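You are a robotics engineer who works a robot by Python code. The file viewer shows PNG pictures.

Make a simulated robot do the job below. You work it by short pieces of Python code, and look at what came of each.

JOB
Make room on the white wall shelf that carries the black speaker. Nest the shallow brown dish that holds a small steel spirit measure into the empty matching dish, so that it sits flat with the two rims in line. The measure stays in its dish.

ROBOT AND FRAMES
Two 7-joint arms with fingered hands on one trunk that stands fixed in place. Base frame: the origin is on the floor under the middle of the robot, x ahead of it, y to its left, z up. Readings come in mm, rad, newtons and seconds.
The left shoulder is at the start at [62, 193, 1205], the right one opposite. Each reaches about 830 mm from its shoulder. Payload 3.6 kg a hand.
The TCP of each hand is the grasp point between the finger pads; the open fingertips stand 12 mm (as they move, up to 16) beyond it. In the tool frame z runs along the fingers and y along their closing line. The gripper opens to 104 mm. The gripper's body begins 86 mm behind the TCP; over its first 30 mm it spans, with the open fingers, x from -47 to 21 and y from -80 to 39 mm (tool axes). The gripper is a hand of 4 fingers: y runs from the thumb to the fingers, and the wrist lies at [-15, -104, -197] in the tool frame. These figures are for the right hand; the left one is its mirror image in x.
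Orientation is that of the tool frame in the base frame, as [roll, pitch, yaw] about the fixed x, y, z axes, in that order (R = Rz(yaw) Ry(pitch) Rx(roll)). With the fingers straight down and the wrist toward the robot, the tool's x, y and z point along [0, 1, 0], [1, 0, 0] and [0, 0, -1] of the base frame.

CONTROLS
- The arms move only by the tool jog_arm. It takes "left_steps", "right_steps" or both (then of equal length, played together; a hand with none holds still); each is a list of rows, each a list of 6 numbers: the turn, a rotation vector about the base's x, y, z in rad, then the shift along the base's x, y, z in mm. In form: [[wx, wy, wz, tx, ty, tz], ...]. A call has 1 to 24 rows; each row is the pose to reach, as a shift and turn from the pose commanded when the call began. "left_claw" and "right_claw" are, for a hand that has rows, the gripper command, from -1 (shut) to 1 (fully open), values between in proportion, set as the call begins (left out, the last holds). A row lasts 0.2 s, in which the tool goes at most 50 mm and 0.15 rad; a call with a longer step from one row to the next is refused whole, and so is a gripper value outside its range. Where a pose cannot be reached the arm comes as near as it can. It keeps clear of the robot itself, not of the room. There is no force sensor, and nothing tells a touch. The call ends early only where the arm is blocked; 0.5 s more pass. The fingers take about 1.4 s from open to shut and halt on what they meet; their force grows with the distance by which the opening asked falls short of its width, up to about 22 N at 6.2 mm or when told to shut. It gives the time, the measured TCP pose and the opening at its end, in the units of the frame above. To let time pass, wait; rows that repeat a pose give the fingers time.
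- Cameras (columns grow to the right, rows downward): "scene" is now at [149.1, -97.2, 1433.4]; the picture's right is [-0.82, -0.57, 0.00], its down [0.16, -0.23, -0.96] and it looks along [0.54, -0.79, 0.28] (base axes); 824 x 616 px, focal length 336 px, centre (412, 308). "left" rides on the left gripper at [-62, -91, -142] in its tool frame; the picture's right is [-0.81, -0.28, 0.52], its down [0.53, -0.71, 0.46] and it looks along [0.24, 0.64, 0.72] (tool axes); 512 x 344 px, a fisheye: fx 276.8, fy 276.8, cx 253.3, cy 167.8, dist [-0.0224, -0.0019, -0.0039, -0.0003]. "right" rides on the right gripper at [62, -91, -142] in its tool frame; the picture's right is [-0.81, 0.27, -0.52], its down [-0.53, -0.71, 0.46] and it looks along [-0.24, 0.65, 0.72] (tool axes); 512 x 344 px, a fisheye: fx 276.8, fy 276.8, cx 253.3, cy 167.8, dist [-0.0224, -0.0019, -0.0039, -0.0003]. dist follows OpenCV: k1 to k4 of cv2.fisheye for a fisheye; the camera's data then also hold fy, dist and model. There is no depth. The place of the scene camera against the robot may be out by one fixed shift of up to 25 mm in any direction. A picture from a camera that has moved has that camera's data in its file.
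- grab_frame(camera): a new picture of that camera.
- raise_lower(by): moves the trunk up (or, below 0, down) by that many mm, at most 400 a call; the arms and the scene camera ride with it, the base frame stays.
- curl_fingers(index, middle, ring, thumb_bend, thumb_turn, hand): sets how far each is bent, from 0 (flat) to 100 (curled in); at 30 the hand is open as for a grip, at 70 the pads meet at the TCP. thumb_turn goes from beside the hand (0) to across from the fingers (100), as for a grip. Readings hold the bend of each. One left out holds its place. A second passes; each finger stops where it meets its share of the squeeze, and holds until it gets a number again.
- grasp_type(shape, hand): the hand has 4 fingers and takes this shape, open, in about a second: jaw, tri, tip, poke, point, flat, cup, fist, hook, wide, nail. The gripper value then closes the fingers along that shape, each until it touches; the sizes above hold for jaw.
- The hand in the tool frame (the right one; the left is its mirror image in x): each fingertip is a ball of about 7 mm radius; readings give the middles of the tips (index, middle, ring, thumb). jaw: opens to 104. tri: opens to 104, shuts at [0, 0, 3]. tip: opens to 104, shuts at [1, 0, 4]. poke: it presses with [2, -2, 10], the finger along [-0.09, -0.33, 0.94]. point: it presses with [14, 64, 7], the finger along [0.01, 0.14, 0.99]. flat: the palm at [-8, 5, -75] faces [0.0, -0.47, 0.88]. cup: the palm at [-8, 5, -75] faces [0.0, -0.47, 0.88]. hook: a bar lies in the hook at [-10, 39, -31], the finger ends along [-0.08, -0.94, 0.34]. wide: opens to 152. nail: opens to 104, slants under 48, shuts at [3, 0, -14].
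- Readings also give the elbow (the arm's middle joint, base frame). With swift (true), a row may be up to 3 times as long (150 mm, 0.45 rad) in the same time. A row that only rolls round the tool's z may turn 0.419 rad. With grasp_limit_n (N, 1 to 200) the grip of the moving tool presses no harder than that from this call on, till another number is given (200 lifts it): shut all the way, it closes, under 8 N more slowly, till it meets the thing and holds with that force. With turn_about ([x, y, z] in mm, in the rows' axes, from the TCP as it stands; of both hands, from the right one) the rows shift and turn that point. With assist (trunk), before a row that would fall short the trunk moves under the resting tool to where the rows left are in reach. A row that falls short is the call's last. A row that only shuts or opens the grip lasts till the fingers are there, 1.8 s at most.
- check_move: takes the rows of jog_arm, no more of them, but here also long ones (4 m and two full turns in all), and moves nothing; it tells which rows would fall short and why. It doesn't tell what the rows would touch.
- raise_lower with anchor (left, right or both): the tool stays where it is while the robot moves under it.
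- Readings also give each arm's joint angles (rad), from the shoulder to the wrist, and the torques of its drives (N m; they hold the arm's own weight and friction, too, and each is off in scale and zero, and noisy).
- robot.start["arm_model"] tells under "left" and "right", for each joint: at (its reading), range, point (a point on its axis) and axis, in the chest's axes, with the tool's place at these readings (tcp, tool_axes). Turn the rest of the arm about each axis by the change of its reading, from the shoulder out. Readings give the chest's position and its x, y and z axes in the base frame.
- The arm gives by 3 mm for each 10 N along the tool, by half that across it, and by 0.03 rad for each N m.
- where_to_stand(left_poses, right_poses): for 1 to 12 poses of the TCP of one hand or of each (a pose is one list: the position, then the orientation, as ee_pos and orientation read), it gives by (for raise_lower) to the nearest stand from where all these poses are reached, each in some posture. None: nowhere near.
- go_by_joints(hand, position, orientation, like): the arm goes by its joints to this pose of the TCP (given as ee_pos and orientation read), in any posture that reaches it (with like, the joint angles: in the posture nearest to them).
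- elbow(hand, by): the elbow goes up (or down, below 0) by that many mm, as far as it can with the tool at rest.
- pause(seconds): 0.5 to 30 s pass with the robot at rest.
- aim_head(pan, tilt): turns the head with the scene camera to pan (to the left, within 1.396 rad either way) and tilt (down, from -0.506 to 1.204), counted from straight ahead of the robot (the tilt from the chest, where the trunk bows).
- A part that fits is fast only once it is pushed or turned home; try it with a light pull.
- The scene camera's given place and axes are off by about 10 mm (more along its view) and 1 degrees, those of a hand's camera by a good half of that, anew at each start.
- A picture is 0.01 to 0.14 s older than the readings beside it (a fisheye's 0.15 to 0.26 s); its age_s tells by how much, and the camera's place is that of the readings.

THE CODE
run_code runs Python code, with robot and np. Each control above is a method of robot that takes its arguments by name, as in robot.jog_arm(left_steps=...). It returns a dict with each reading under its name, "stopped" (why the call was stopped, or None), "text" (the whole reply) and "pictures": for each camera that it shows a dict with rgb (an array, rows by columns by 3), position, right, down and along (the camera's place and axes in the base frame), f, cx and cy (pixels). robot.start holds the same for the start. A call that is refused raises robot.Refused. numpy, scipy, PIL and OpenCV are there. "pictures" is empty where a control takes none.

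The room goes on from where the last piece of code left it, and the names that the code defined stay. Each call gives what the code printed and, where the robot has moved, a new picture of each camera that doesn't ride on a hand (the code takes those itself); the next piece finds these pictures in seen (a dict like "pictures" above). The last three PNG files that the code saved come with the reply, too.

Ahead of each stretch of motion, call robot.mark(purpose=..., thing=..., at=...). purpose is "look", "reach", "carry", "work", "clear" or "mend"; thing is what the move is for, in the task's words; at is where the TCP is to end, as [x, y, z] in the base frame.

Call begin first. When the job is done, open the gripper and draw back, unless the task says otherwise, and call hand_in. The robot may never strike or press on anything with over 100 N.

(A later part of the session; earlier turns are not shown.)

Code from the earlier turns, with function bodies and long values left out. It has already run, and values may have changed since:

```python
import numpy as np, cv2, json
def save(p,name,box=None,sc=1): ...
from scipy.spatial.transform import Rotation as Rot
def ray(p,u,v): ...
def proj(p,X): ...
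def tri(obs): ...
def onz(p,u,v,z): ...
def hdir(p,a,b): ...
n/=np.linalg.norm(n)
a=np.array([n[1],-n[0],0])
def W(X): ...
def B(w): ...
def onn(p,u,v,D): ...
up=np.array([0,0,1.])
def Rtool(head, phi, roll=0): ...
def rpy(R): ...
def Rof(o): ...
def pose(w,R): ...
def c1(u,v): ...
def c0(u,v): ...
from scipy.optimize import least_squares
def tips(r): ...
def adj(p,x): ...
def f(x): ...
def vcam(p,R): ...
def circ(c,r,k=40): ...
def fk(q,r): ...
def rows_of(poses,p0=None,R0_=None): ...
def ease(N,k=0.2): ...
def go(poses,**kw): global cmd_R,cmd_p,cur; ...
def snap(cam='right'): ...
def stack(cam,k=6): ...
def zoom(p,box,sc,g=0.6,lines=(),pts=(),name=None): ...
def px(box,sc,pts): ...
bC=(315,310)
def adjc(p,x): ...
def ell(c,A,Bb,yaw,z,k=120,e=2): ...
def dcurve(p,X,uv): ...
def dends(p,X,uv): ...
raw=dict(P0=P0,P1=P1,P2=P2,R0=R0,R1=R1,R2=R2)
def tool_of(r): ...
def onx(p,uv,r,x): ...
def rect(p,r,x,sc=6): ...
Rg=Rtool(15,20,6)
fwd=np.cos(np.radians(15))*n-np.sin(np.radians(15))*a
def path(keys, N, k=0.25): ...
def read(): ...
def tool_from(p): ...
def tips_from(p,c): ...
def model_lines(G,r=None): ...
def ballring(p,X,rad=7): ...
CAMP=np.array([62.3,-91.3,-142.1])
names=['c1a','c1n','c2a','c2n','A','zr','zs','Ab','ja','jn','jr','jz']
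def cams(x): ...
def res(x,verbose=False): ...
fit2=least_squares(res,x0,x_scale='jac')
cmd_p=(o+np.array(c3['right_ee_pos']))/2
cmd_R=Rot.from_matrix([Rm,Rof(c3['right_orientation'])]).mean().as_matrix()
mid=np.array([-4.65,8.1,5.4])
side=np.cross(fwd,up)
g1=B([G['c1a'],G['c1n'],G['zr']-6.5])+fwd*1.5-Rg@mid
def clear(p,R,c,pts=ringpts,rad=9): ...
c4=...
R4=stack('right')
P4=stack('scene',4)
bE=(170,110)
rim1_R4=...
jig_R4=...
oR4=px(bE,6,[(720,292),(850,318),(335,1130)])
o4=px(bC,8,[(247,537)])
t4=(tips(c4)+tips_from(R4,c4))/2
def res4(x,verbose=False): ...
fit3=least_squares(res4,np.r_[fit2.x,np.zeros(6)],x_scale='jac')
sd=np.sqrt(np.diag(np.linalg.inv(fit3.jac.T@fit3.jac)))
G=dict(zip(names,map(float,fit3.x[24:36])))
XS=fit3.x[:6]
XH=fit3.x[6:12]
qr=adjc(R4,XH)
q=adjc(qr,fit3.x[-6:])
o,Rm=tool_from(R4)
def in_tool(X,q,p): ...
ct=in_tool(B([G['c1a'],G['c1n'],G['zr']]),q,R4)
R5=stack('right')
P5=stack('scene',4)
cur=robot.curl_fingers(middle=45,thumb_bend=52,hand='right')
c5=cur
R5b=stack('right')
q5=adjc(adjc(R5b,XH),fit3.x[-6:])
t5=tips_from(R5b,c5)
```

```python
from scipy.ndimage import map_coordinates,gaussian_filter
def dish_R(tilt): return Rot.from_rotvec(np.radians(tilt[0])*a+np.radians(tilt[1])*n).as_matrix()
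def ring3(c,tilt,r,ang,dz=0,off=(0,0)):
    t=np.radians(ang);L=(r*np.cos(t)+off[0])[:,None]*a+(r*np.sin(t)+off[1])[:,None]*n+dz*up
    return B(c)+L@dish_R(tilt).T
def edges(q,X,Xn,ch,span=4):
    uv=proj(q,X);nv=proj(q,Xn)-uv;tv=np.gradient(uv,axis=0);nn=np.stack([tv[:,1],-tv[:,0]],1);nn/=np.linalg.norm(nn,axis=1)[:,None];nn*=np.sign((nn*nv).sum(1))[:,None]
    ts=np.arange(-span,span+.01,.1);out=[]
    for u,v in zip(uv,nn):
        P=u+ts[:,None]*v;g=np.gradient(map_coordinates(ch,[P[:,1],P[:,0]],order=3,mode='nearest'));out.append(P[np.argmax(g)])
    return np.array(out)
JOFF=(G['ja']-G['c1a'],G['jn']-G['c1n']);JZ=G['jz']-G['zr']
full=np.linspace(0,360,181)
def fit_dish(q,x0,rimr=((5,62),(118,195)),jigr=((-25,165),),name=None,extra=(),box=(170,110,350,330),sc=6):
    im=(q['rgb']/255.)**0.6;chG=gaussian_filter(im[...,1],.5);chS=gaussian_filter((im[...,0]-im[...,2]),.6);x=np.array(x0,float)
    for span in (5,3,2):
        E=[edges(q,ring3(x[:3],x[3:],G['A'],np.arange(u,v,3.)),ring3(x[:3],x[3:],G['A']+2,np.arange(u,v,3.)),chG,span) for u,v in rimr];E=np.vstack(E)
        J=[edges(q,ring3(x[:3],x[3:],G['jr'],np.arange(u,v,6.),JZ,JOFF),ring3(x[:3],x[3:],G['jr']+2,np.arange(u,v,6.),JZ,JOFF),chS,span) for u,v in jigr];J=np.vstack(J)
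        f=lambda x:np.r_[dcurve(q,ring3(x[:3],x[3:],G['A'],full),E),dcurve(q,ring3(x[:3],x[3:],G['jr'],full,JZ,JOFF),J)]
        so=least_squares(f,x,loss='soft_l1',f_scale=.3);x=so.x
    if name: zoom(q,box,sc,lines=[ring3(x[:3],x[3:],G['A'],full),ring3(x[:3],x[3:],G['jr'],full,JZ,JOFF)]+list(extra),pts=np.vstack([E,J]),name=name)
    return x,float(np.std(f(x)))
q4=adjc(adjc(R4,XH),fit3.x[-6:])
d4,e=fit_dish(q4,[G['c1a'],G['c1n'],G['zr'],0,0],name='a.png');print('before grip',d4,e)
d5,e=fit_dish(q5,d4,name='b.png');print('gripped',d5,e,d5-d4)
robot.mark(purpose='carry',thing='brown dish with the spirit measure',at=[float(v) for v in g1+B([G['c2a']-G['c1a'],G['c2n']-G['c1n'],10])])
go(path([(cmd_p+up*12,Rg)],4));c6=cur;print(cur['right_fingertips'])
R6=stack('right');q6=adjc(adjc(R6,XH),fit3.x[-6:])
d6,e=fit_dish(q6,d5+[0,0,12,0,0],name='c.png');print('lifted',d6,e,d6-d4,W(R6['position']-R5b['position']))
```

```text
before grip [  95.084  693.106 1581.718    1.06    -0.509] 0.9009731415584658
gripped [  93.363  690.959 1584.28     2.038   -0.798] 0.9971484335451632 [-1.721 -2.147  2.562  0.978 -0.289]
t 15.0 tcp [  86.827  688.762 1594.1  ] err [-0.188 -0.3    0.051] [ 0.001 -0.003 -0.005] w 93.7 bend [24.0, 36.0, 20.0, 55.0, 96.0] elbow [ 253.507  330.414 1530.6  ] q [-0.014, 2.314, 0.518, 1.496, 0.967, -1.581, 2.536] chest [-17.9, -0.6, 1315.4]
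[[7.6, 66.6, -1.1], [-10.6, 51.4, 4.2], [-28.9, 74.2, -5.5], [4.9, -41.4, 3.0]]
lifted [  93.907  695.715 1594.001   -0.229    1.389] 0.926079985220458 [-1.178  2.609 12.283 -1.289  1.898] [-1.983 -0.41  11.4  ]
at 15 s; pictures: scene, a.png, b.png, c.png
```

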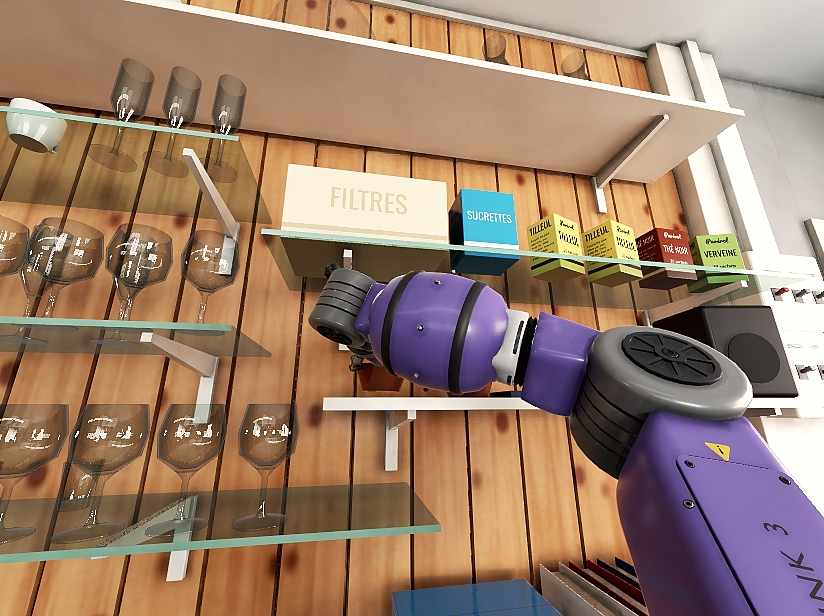

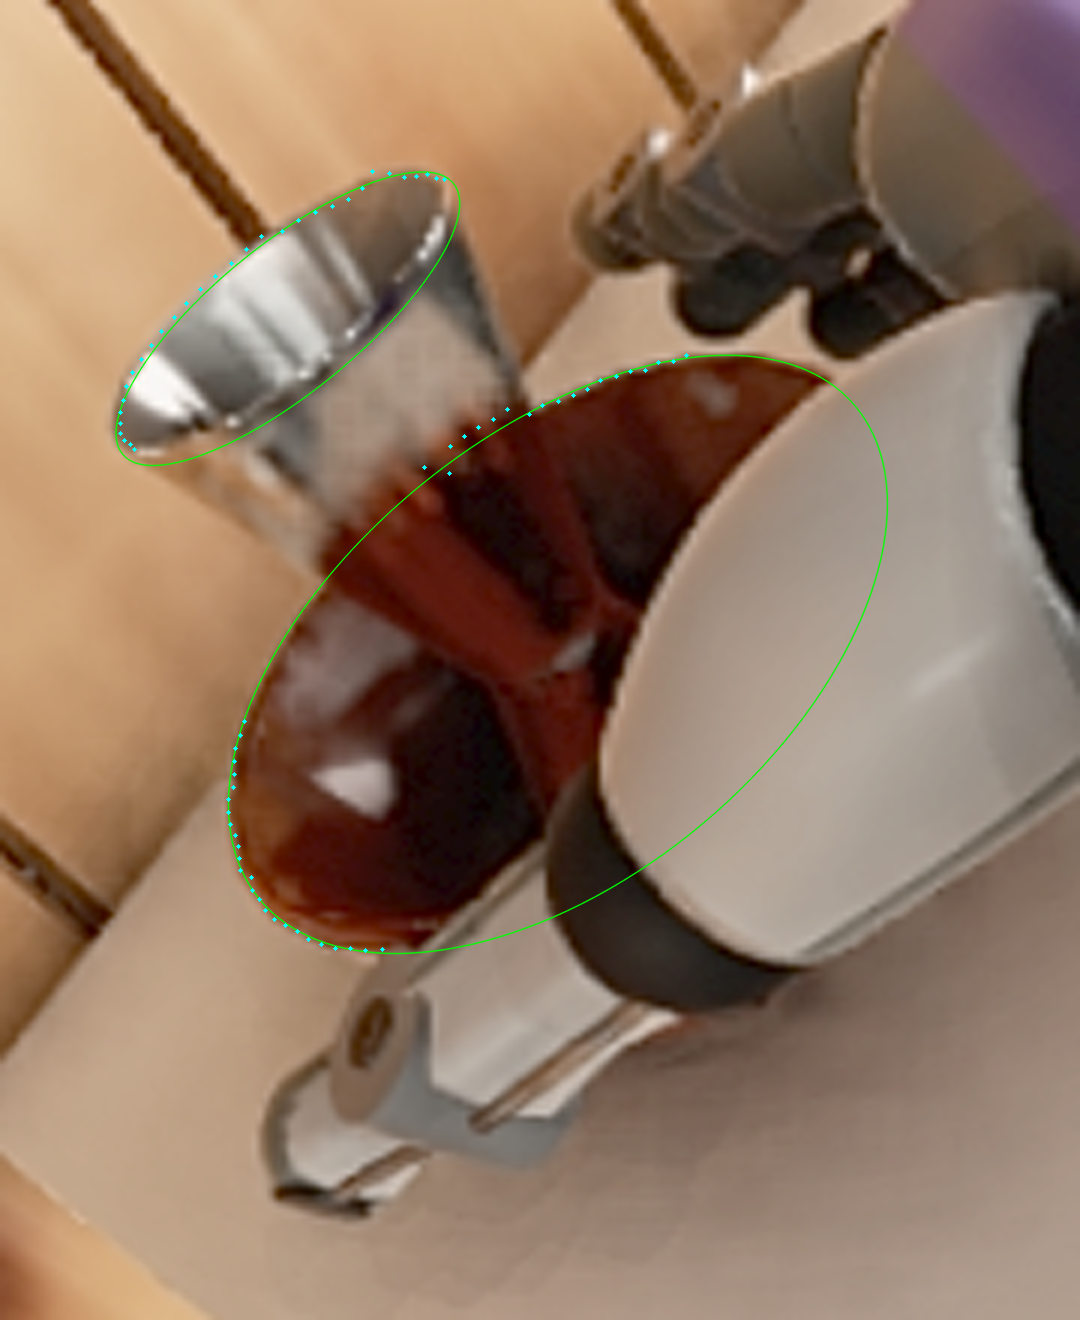

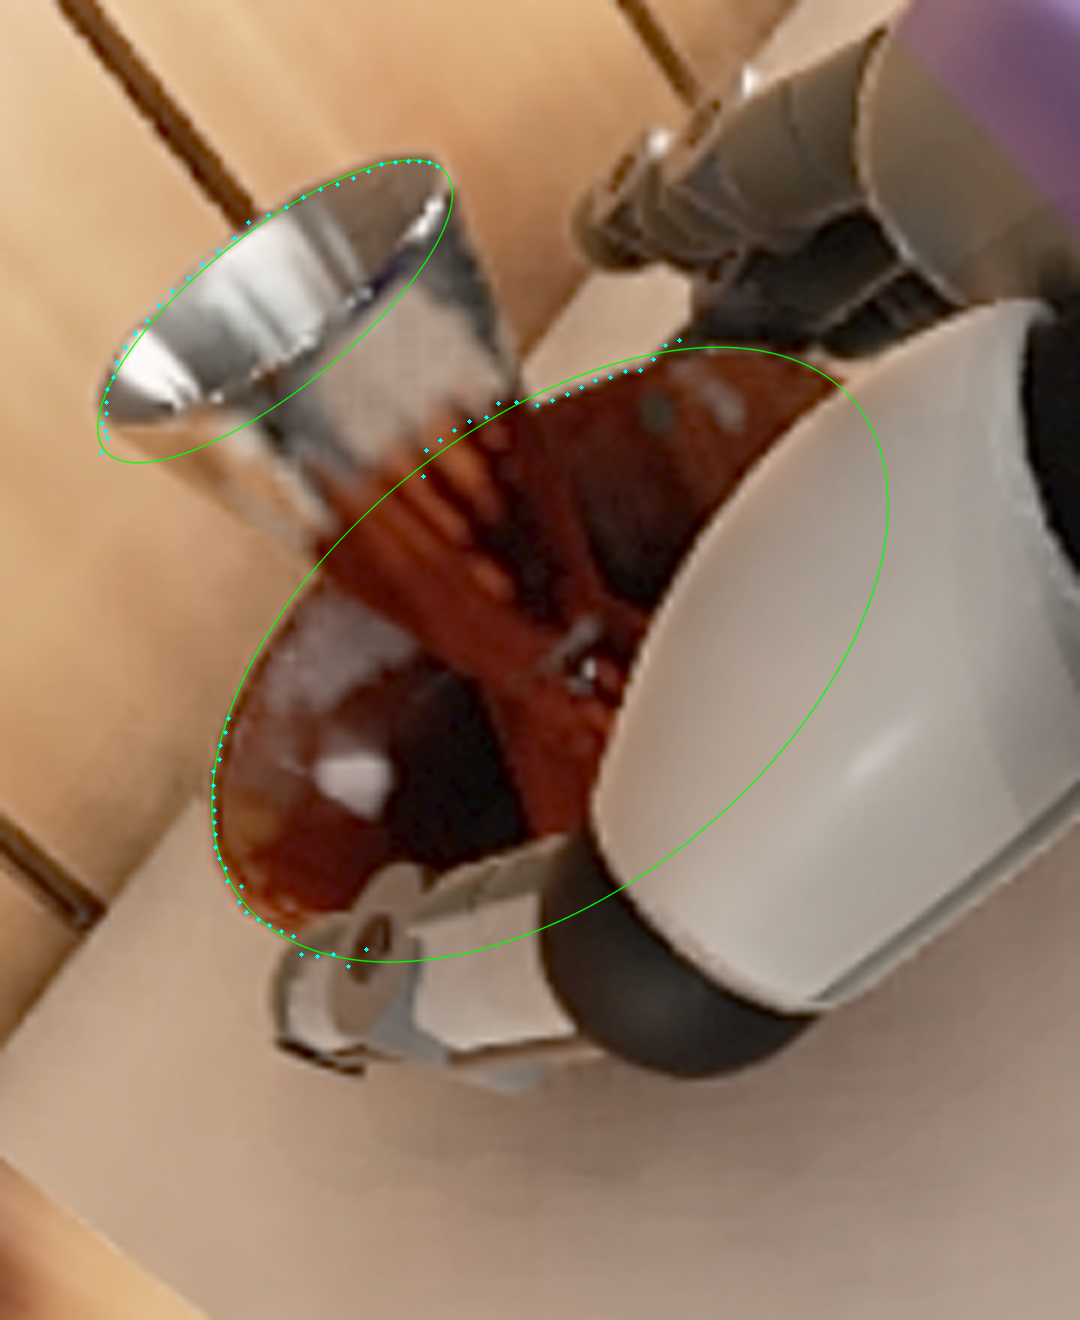

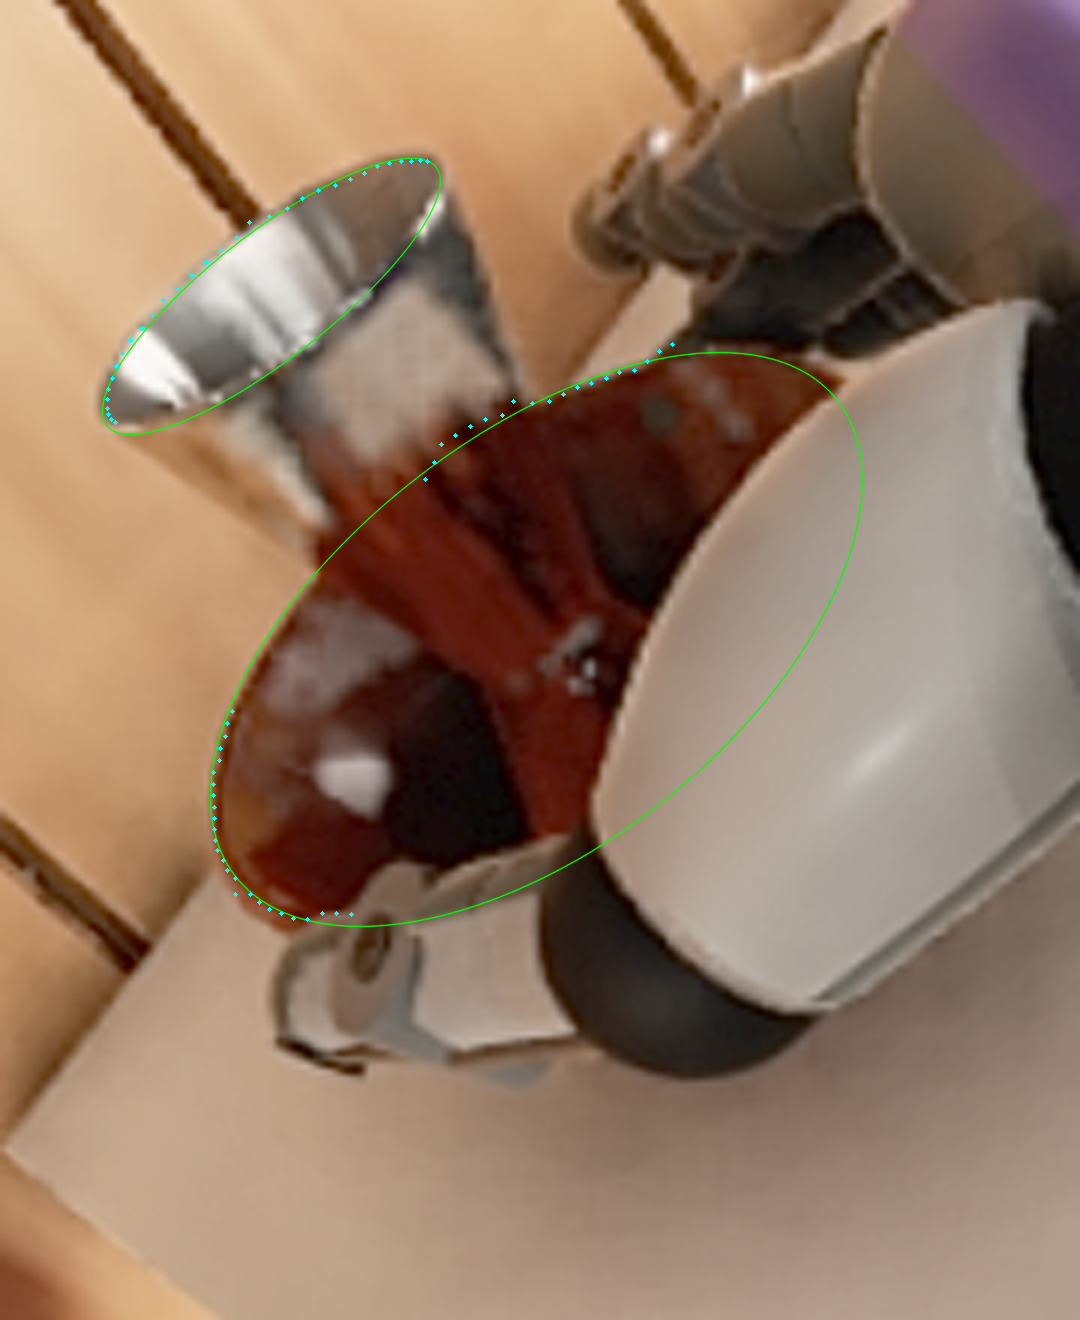

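```python
P6=stack('scene',4)
rr=((-22,-12),(14,37),(92,160));jr=((-45,165),)
d4,e=fit_dish(q4,[G['c1a'],G['c1n'],G['zr'],0,0],rr,jr,name='a.png');print('before grip',d4,e)
d5,e=fit_dish(q5,d4+[-1,1,1,0,1],rr,jr);print('gripped',d5,e,d5-d4)
d6,e=fit_dish(q6,d5+[0,0,12,0,0],rr,jr,name='b.png');print('lifted',d6,e,d6-d4)
H=G['zr']-G['zs']
def dish_lines(d): return [ring3(d[:3],d[3:],G['A'],full),ring3(d[:3],d[3:],G['Ab'],full,-H)]
d6c=d6-d4+np.array([G['c1a'],G['c1n'],G['zr'],0,0])
qp=adj(P6,XS)
save(np.vstack([zoom(qp,(315,345,435,415),10,0.7),zoom(qp,(315,345,435,415),10,0.7,lines=dish_lines(d6c))]),'c.png')
```

```text
before grip [  98.056  698.588 1580.264   -1.521    0.716] 0.5457963681291409
gripped [  94.886  692.997 1583.715   -0.082    1.742] 0.695486437274962 [-3.17  -5.59   3.451  1.439  1.026]
lifted [  92.667  692.767 1594.758   -0.081    1.525] 0.6853122647158131 [-5.389 -5.821 14.494  1.44   0.808]
at 15 s; pictures: a.png, b.png, c.png
```

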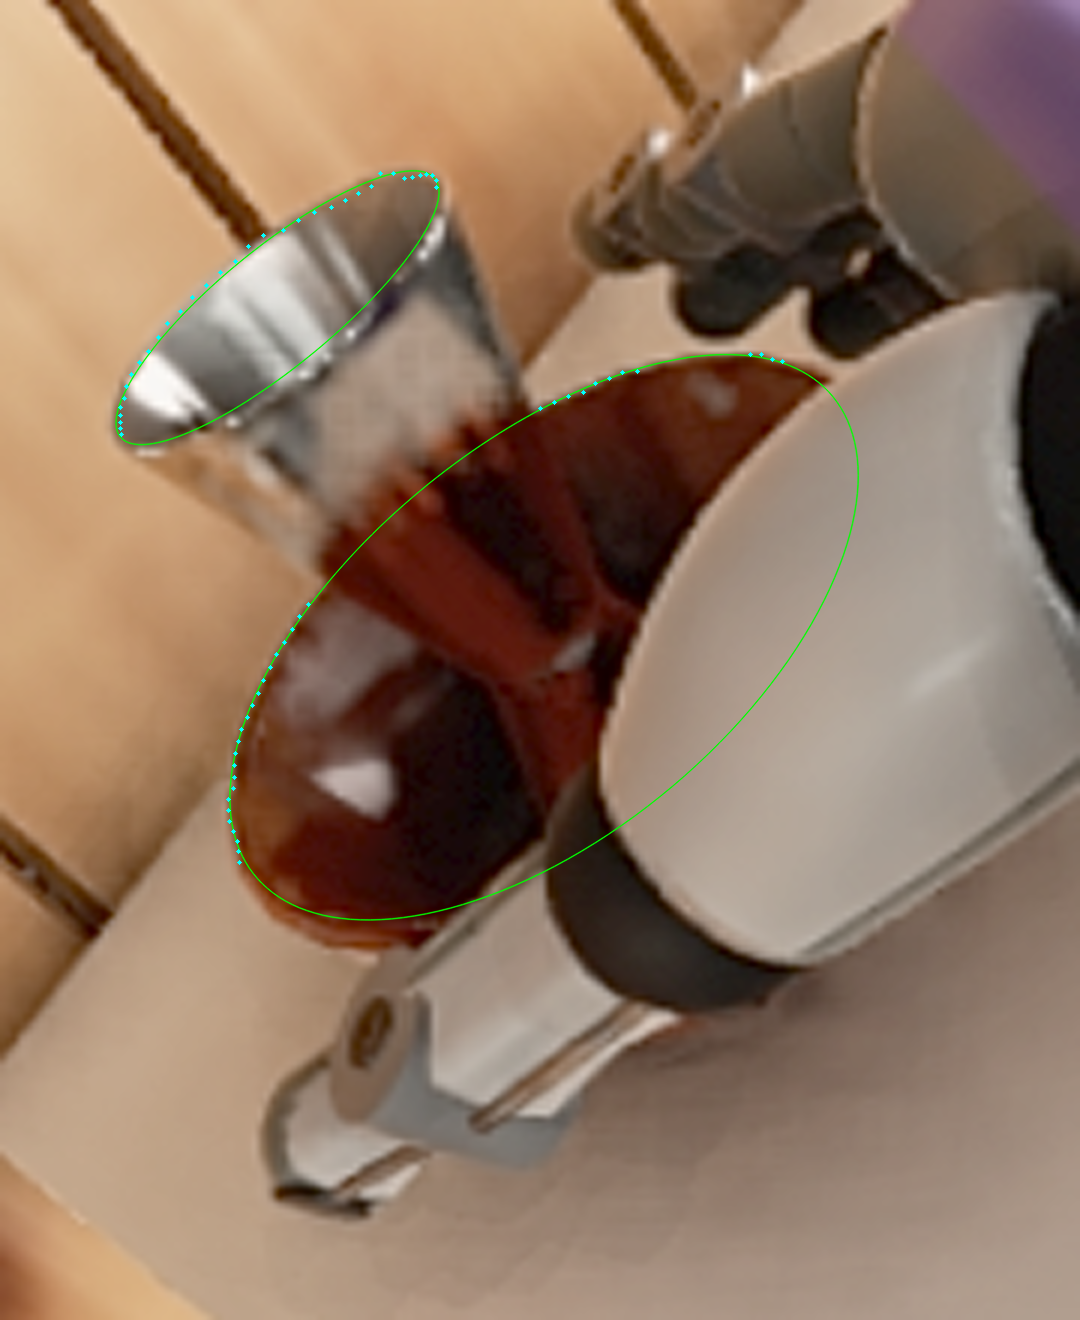

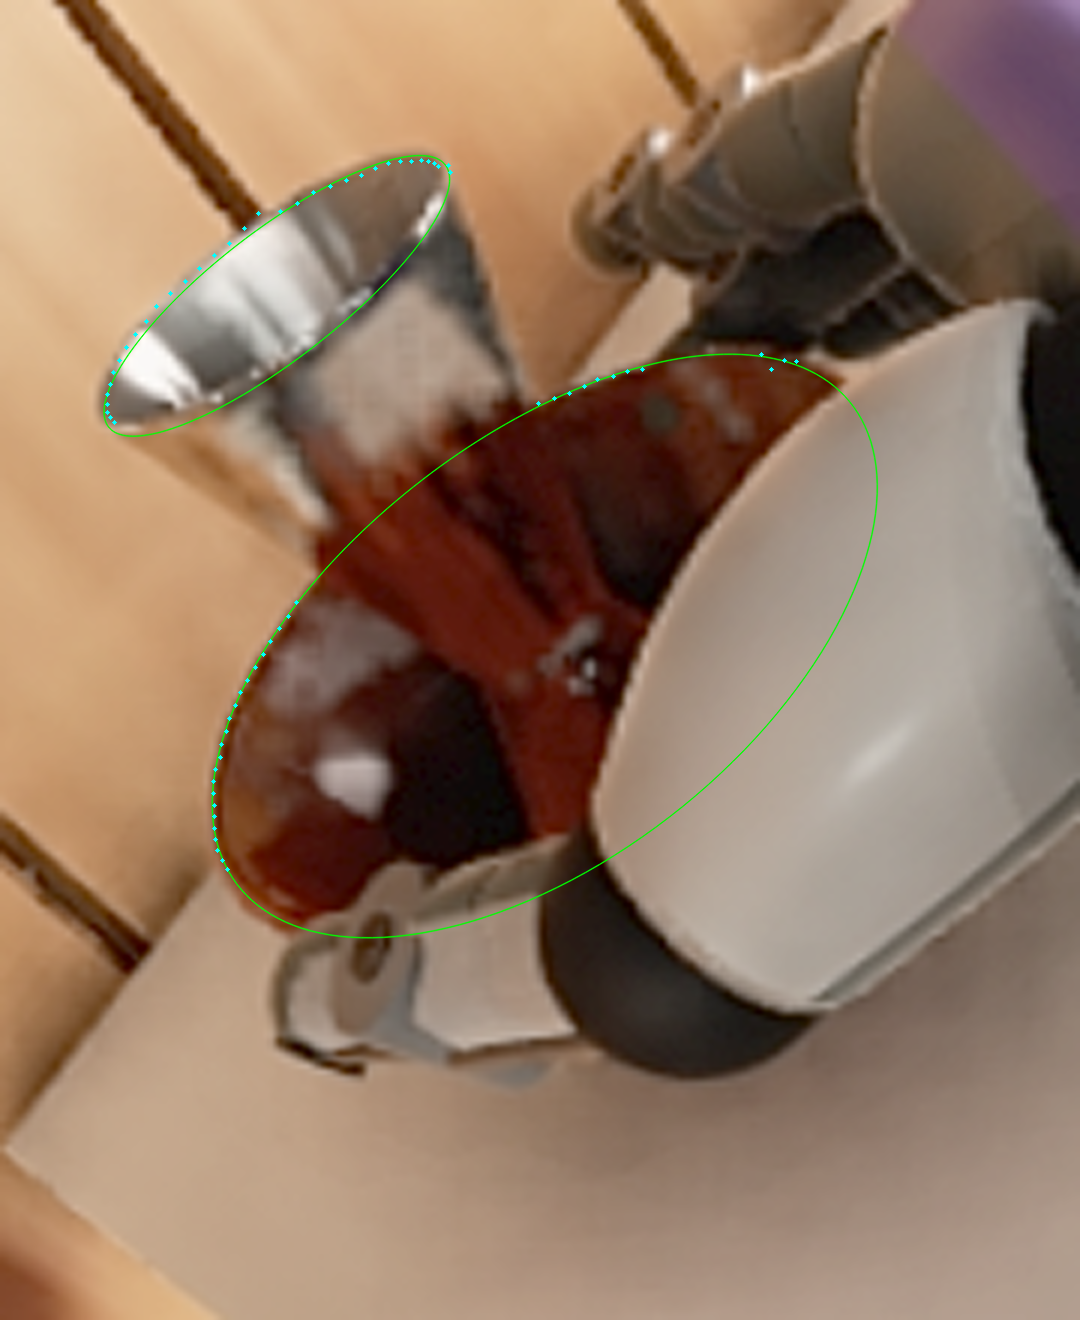

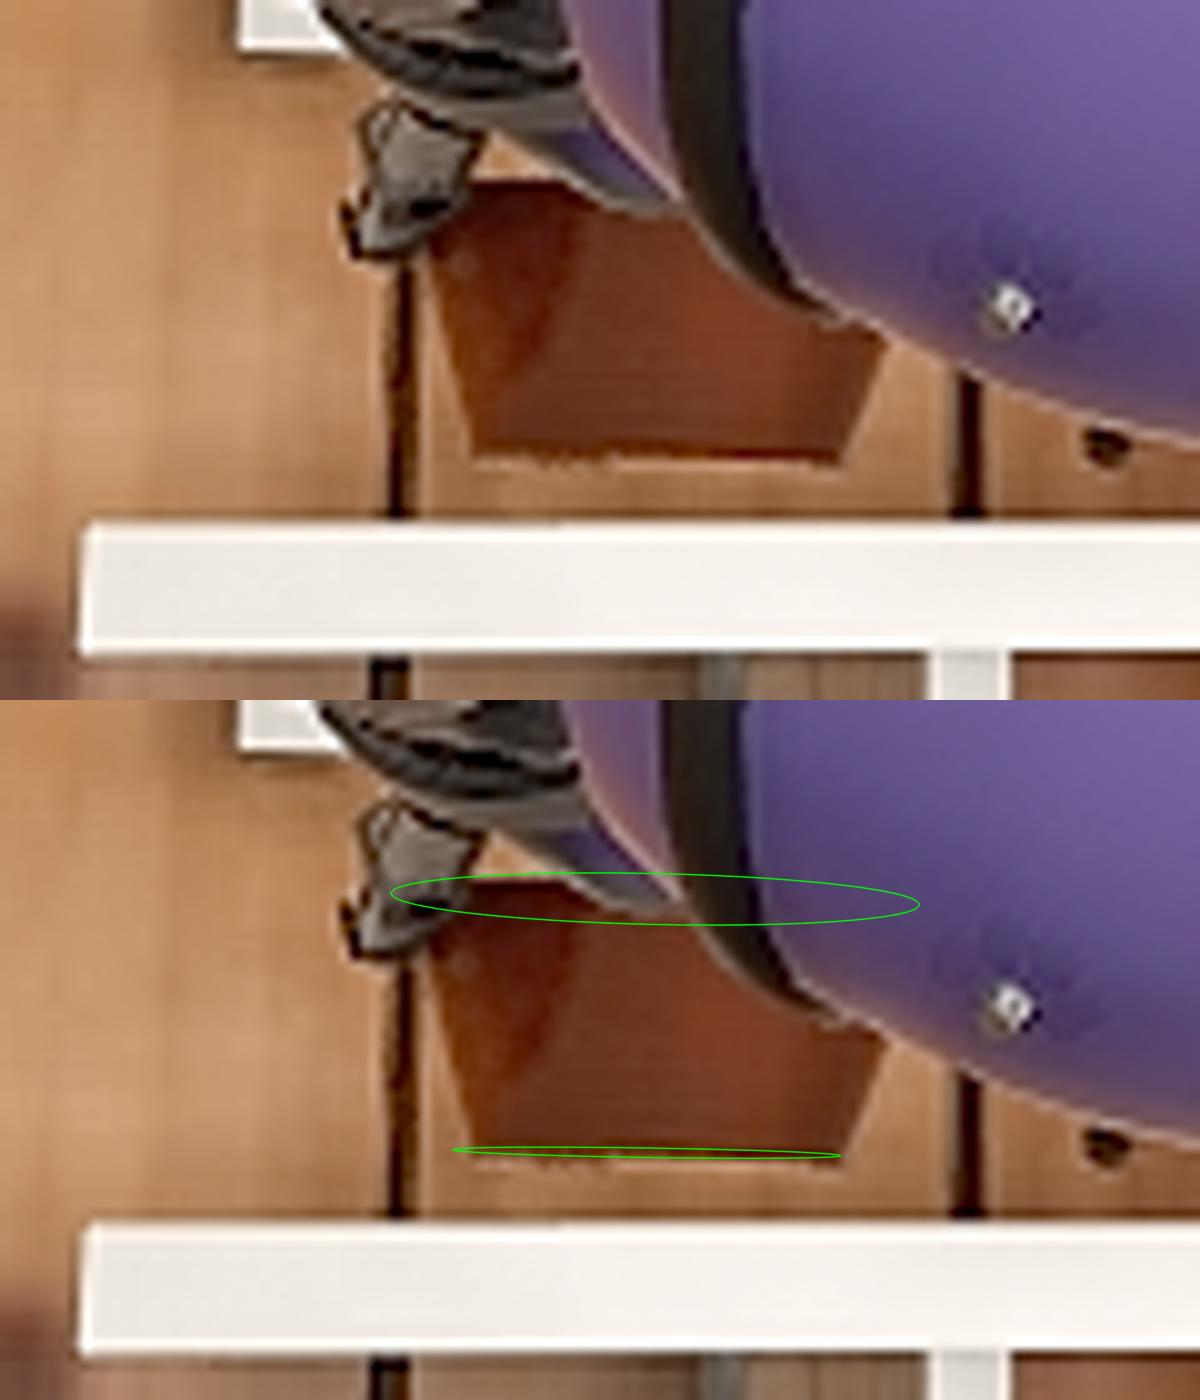

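```python
rim_R6=px(bE,6,[(527,405),(590,380),(650,361),(815,364),(843,380),(312,582),(262,650),(228,720),(212,790),(218,860),(250,910),(283,932)])
jig_R6=px(bE,6,[(98,405),(112,355),(160,295),(220,242),(290,195),(350,165),(405,152),(443,172),(447,215),(385,285),(300,352),(220,405),(135,430)])
def manfit(q,rim,jig,x0,extra=None):
    f=lambda x:np.r_[dcurve(q,ring3(x[:3],x[3:],G['A'],full),rim),dcurve(q,ring3(x[:3],x[3:],G['jr'],full,JZ,JOFF),jig),extra(x) if extra else []]
    so=least_squares(f,x0);return so.x,np.sqrt(np.diag(np.linalg.inv(so.jac.T@so.jac)))*.5,f(so.x).round(1)
m4=manfit(q4,rim1_R4,jig_R4,[G['c1a'],G['c1n'],G['zr'],0,0]);print(m4)
m6=manfit(q6,rim_R6,jig_R6,m4[0]+[0,0,12,0,0]);print(m6)
base_P6=px((315,345),10,[(474,455),(845,463)])
def ex(x):
    r=dends(qp,ring3(x[:3],x[3:],G['Ab']-1,full,-H),base_P6);return np.r_[(r[0]+r[1])/2,r[2]/.4,r[3]/.4]*2
m6b=manfit(q6,rim_R6,jig_R6,m6[0],ex);print(m6b)
print('cmd',W(cmd_p),'from cam',W(tool_from(R6)[0]),'read',W(c6['right_ee_pos']),'| R4',W(tool_from(R4)[0]),'R5',W(tool_from(R5b)[0]))
```

```text
(array([  94.997,  692.745, 1582.678,    0.163,   -0.35 ]), array([0.204, 0.417, 0.19 , 0.17 , 0.167]), array([ 0.2,  0.1, -0.1, -0.3, -0. , -0.4, -0.3,  0.3,  0.2, -0.1, -0.5, -0.1,  0.2, -0.2, -1.1, -0.3,  0.5,  0.6,  0.3,  0.5,  0.5, -0.1, -1.2,
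        1. ,  0.7,  0.1, -0.4, -0.5]))
(array([  90.967,  689.151, 1596.818,    0.361,    1.167]), array([0.256, 0.51 , 0.214, 0.167, 0.177]), array([ 0.3, -0.2, -0.3, -0.1,  0.1, -0.3, -0.2, -0.4, -0.5, -0.2,  0. ,  0.1, -0.2,  0.8,  0.9,  0.7,  0.3, -0.1, -0.8, -1.5,  1.5,  0.6, -0.2,
        0. , -0.9]))
(array([  91.324,  689.763, 1596.555,    0.355,    1.087]), array([0.201, 0.397, 0.161, 0.167, 0.162]), array([ 0.2, -0.4, -0.4, -0. ,  0.2, -0.4, -0.3, -0.3, -0.4,  0. ,  0.4,  0.4, -0.1,  1. ,  1. ,  0.7,  0.3,  0. , -0.7, -1.4,  1.6,  0.6, -0.3,
       -0. , -0.9, -0.9, -0.1, -0.4]))
cmd [  87.014  689.062 1594.049] from cam [  85.949  687.683 1592.667] read [  86.827  688.762 1594.1  ] | R4 [  87.809  687.897 1581.802] R5 [  88.145  688.113 1581.448]
at 15 s; pictures: none, as the robot has not moved
```

```python
held=cmd_R.T@B([6.0,3.5,2.9])   # rim centre in the tool frame
Rl=dish_R([0.2,1.5]).T@cmd_R
def at_rim(w,R=None):
    R=Rl if R is None else R
    return (B(w)-R@held,R)
c2w=np.array([G['c2a'],G['c2n'],G['zr']]);now=W(cmd_p+cmd_R@held);print(now)
ps=path([at_rim(now+[2,-1,24]),at_rim([135,674,G['zr']+53]),at_rim(c2w+[-12,4,54]),at_rim(c2w+[0,0,44]),at_rim(c2w+[0,0,32])],16,0.22)
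base=np.array([Rl.T@(31.8*(np.cos(t)*a+np.sin(t)*n)-H*up) for t in np.linspace(0,6.28,36)])+held
for p,R in ps:
    w=W(p+base@R.T);r=np.hypot(w[:,0]-c2w[0],w[:,1]-c2w[1]);print(W(p+R@held).round(1),'base gap',np.hypot(r-44,w[:,2]-G['zr']).min().round(),'fingers',clear(p,R,c2w).min(),'cam',W(p+R@CAMP).round())
r=robot.check_move(right_steps=rows_of(ps));print(r['text'])
if 'every row' in r['text']:
    go(ps);c7=cur;print(cur['right_fingertips'])
    R7=stack('right');P7=stack('scene',4);q7=adjc(R7,XH);o7,Rm7=tool_from(R7)
    dd=np.r_[W(o7+Rm7@held),0,0];print(dd)
    save(np.hstack([zoom(q7,(170,110,350,344),5),zoom(q7,(170,110,350,344),5,lines=dish_lines(dd)+[(model_lines(G)[1],(0,255,255))])]),'b.png')
    zoom(adj(P7,XS),(400,330,540,415),10,0.7,lines=dish_lines(dd)+[(model_lines(G)[1],(0,255,255))],name='c.png')
```

```text
[  93.014  692.562 1596.949]
[  93.1  692.5 1601.4] base gap 74.0 fingers 14.0 cam [  17.  554. 1695.]
[  93.5  692.3 1609.8] base gap 71.0 fingers 17.0 cam [  17.  554. 1703.]
[  94.7  691.7 1619.5] base gap 67.0 fingers 22.0 cam [  17.  554. 1712.]
[ 100.   689.3 1626.3] base gap 61.0 fingers 24.0 cam [  22.  551. 1719.]
[ 112.8  683.5 1631.8] base gap 47.0 fingers 24.0 cam [  35.  546. 1724.]
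[ 128.   676.9 1635.2] base gap 32.0 fingers 25.0 cam [  50.  539. 1728.]
[ 141.2  671.5 1636. ] base gap 20.0 fingers 26.0 cam [  63.  534. 1729.]
[ 154.5  666.6 1636.3] base gap 11.0 fingers 26.0 cam [  77.  529. 1729.]
[ 168.2  661.7 1636.5] base gap 11.0 fingers 26.0 cam [  90.  524. 1729.]
[ 181.9  657.  1636.7] base gap 12.0 fingers 26.0 cam [ 104.  519. 1729.]
[ 195.3  652.5 1636.8] base gap 12.0 fingers 27.0 cam [ 117.  515. 1729.]
[ 207.9  648.3 1636.9] base gap 12.0 fingers 27.0 cam [ 130.  510. 1729.]
[ 220.   644.3 1635.8] base gap 11.0 fingers 30.0 cam [ 142.  506. 1728.]
[ 228.2  641.6 1626.9] base gap 12.0 fingers 28.0 cam [ 150.  504. 1719.]
[ 228.2  641.6 1619.4] base gap 13.0 fingers 22.0 cam [ 150.  504. 1712.]
[ 228.2  641.6 1614.9] base gap 16.0 fingers 18.0 cam [ 150.  504. 1707.]
every row is in reach
right fingertips at the last pose, as now bent (base frame): [[267.0, -663.0, 1627.0], [273.0, -650.0, 1607.0], [248.0, -664.0, 1596.0], [323.0, -571.0, 1610.0]]
t 18.6 tcp [ 221.386  637.887 1612.   ] err [-0.856 -0.167  0.181] [ 0.003 -0.003 -0.006] w 93.5 bend [24.0, 36.0, 20.0, 55.0, 96.0] elbow [ 349.781  305.267 1467.6  ] q [0.48, 2.053, 0.382, 1.667, 0.838, -1.674, 2.19] chest [-18.0, -0.8, 1315.4]
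[[7.6, 66.6, -1.1], [-10.6, 51.4, 4.2], [-28.9, 74.2, -5.5], [4.9, -41.4, 3.0]]
[ 229.663  642.433 1613.305    0.       0.   ]
at 19 s; pictures: scene, b.png, c.png
```

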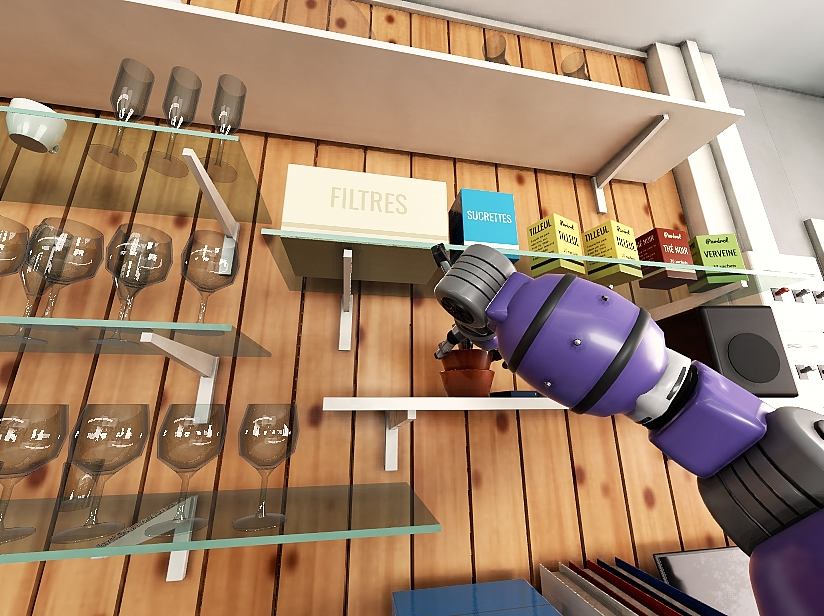

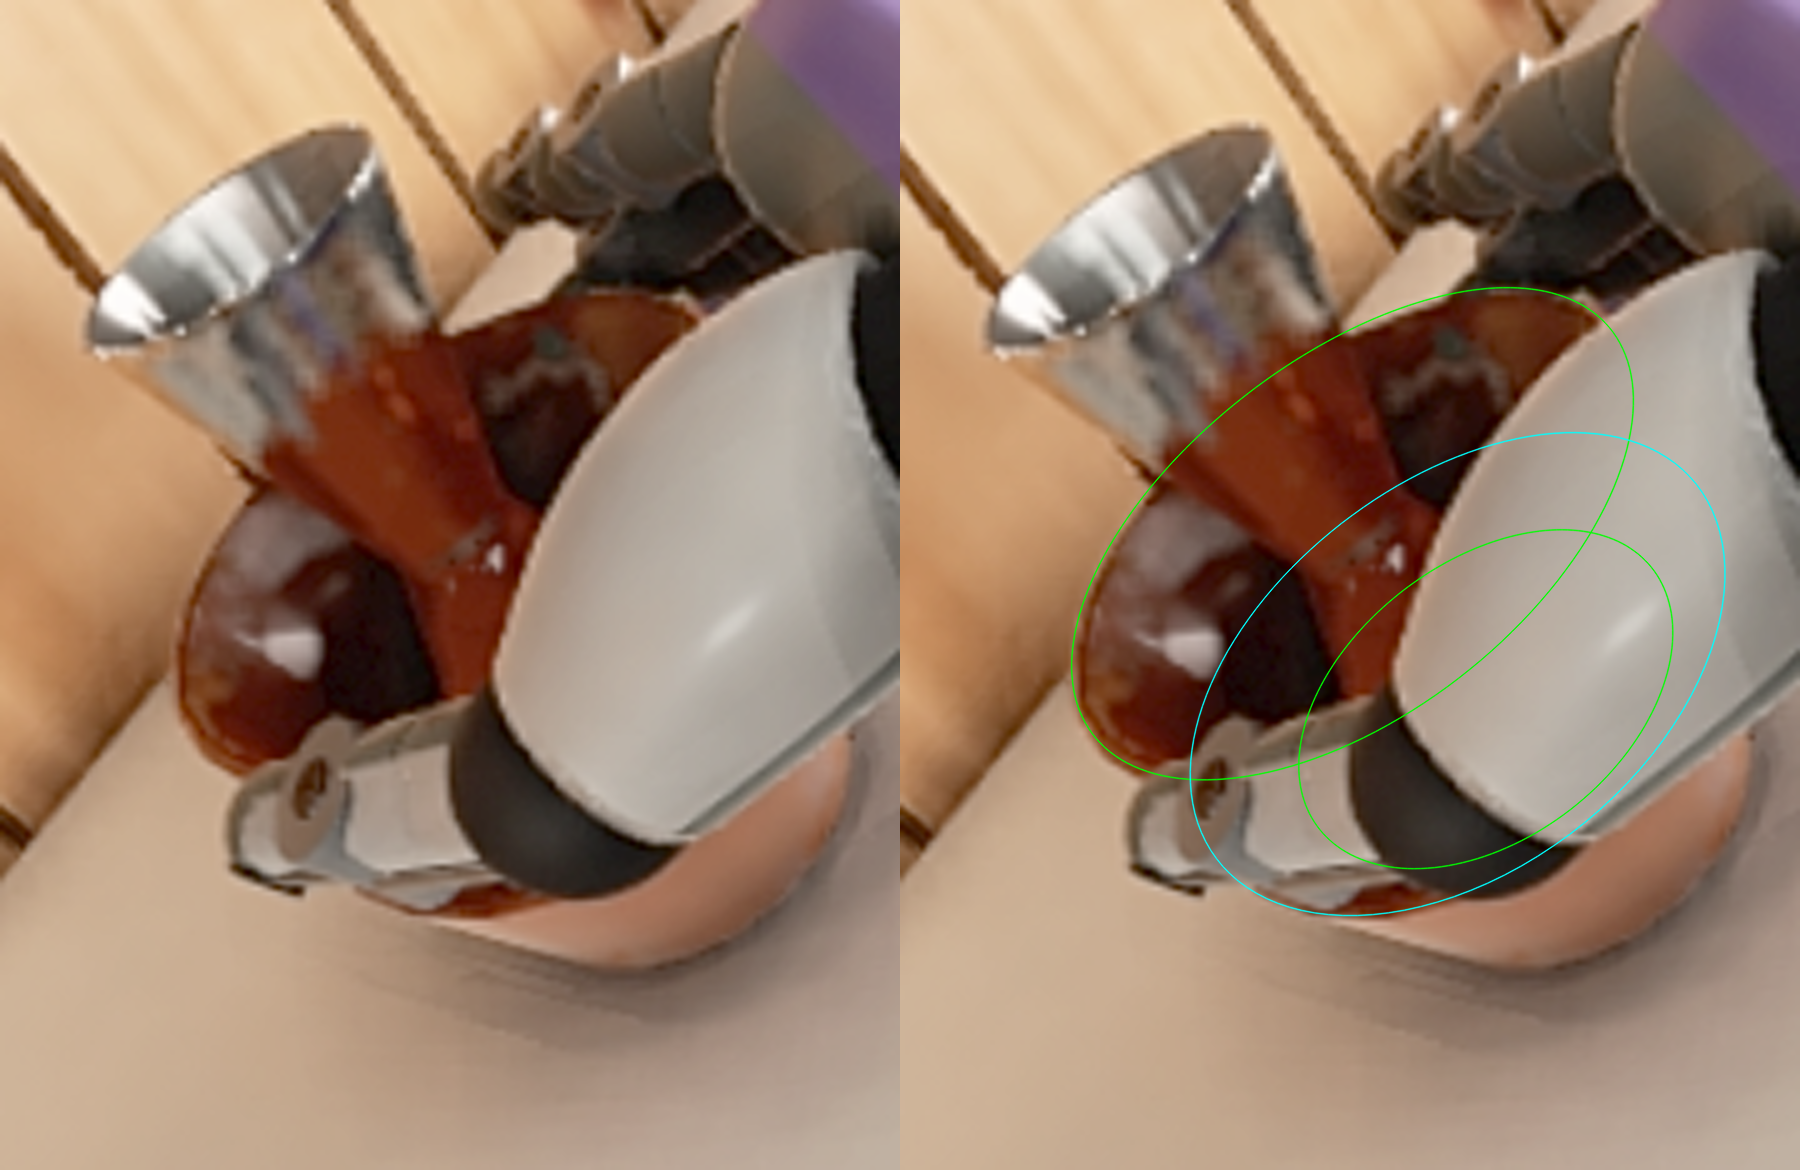

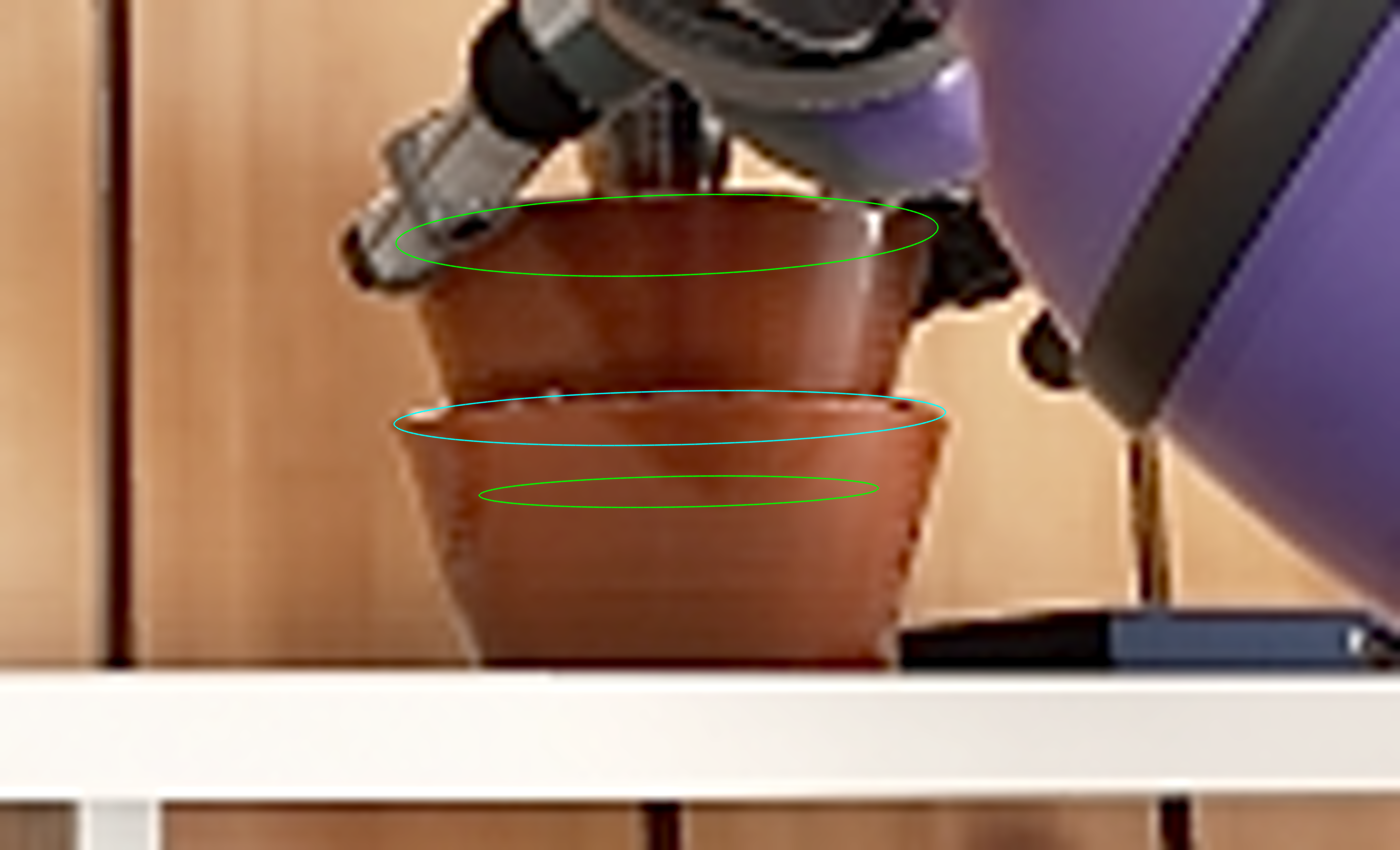

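```python
go(path([(cmd_p+B([-0.3,-0.4,-17.5]),cmd_R)],6,0.4));c8=cur;print(cur['right_fingertips'],cur['right_joint torques'],c7['right_joint torques'])
R8=stack('right');P8=stack('scene',4);q8=adjc(R8,XH);o8,Rm8=tool_from(R8)
dd=np.r_[W(o8+Rm8@held),0,0];print(dd)
save(np.hstack([zoom(q8,(170,110,350,344),5),zoom(q8,(170,110,350,344),5,lines=dish_lines(dd)[:1]+[(model_lines(G)[1],(0,255,255))])]),'b.png')
zoom(adj(P8,XS),(400,330,540,415),10,0.7,lines=dish_lines(dd)[:1]+[(model_lines(G)[1],(0,255,255))],name='c.png')
```

```text
t 20.1 tcp [ 219.675  635.919 1593.8  ] err [-2.267 -1.735 -0.519] [-0.001 -0.003 -0.004] w 91.6 bend [24.0, 37.0, 20.0, 55.0, 95.0] elbow [ 354.142  311.954 1450.8  ] q [0.524, 2.002, 0.351, 1.735, 0.799, -1.703, 2.204] chest [-18.1, -0.4, 1315.4]
[[7.6, 66.6, -1.1], [-10.2, 50.6, 4.5], [-28.9, 74.2, -5.5], [5.8, -40.4, 2.9]] [2.99, 10.21, 4.37, -1.1, -0.49, 0.1, -0.03] [2.87, 12.71, 5.94, -1.82, -1.01, 0.7, 0.06]
[ 226.84   639.264 1596.233    0.       0.   ]
at 20 s; pictures: scene, b.png, c.png
```

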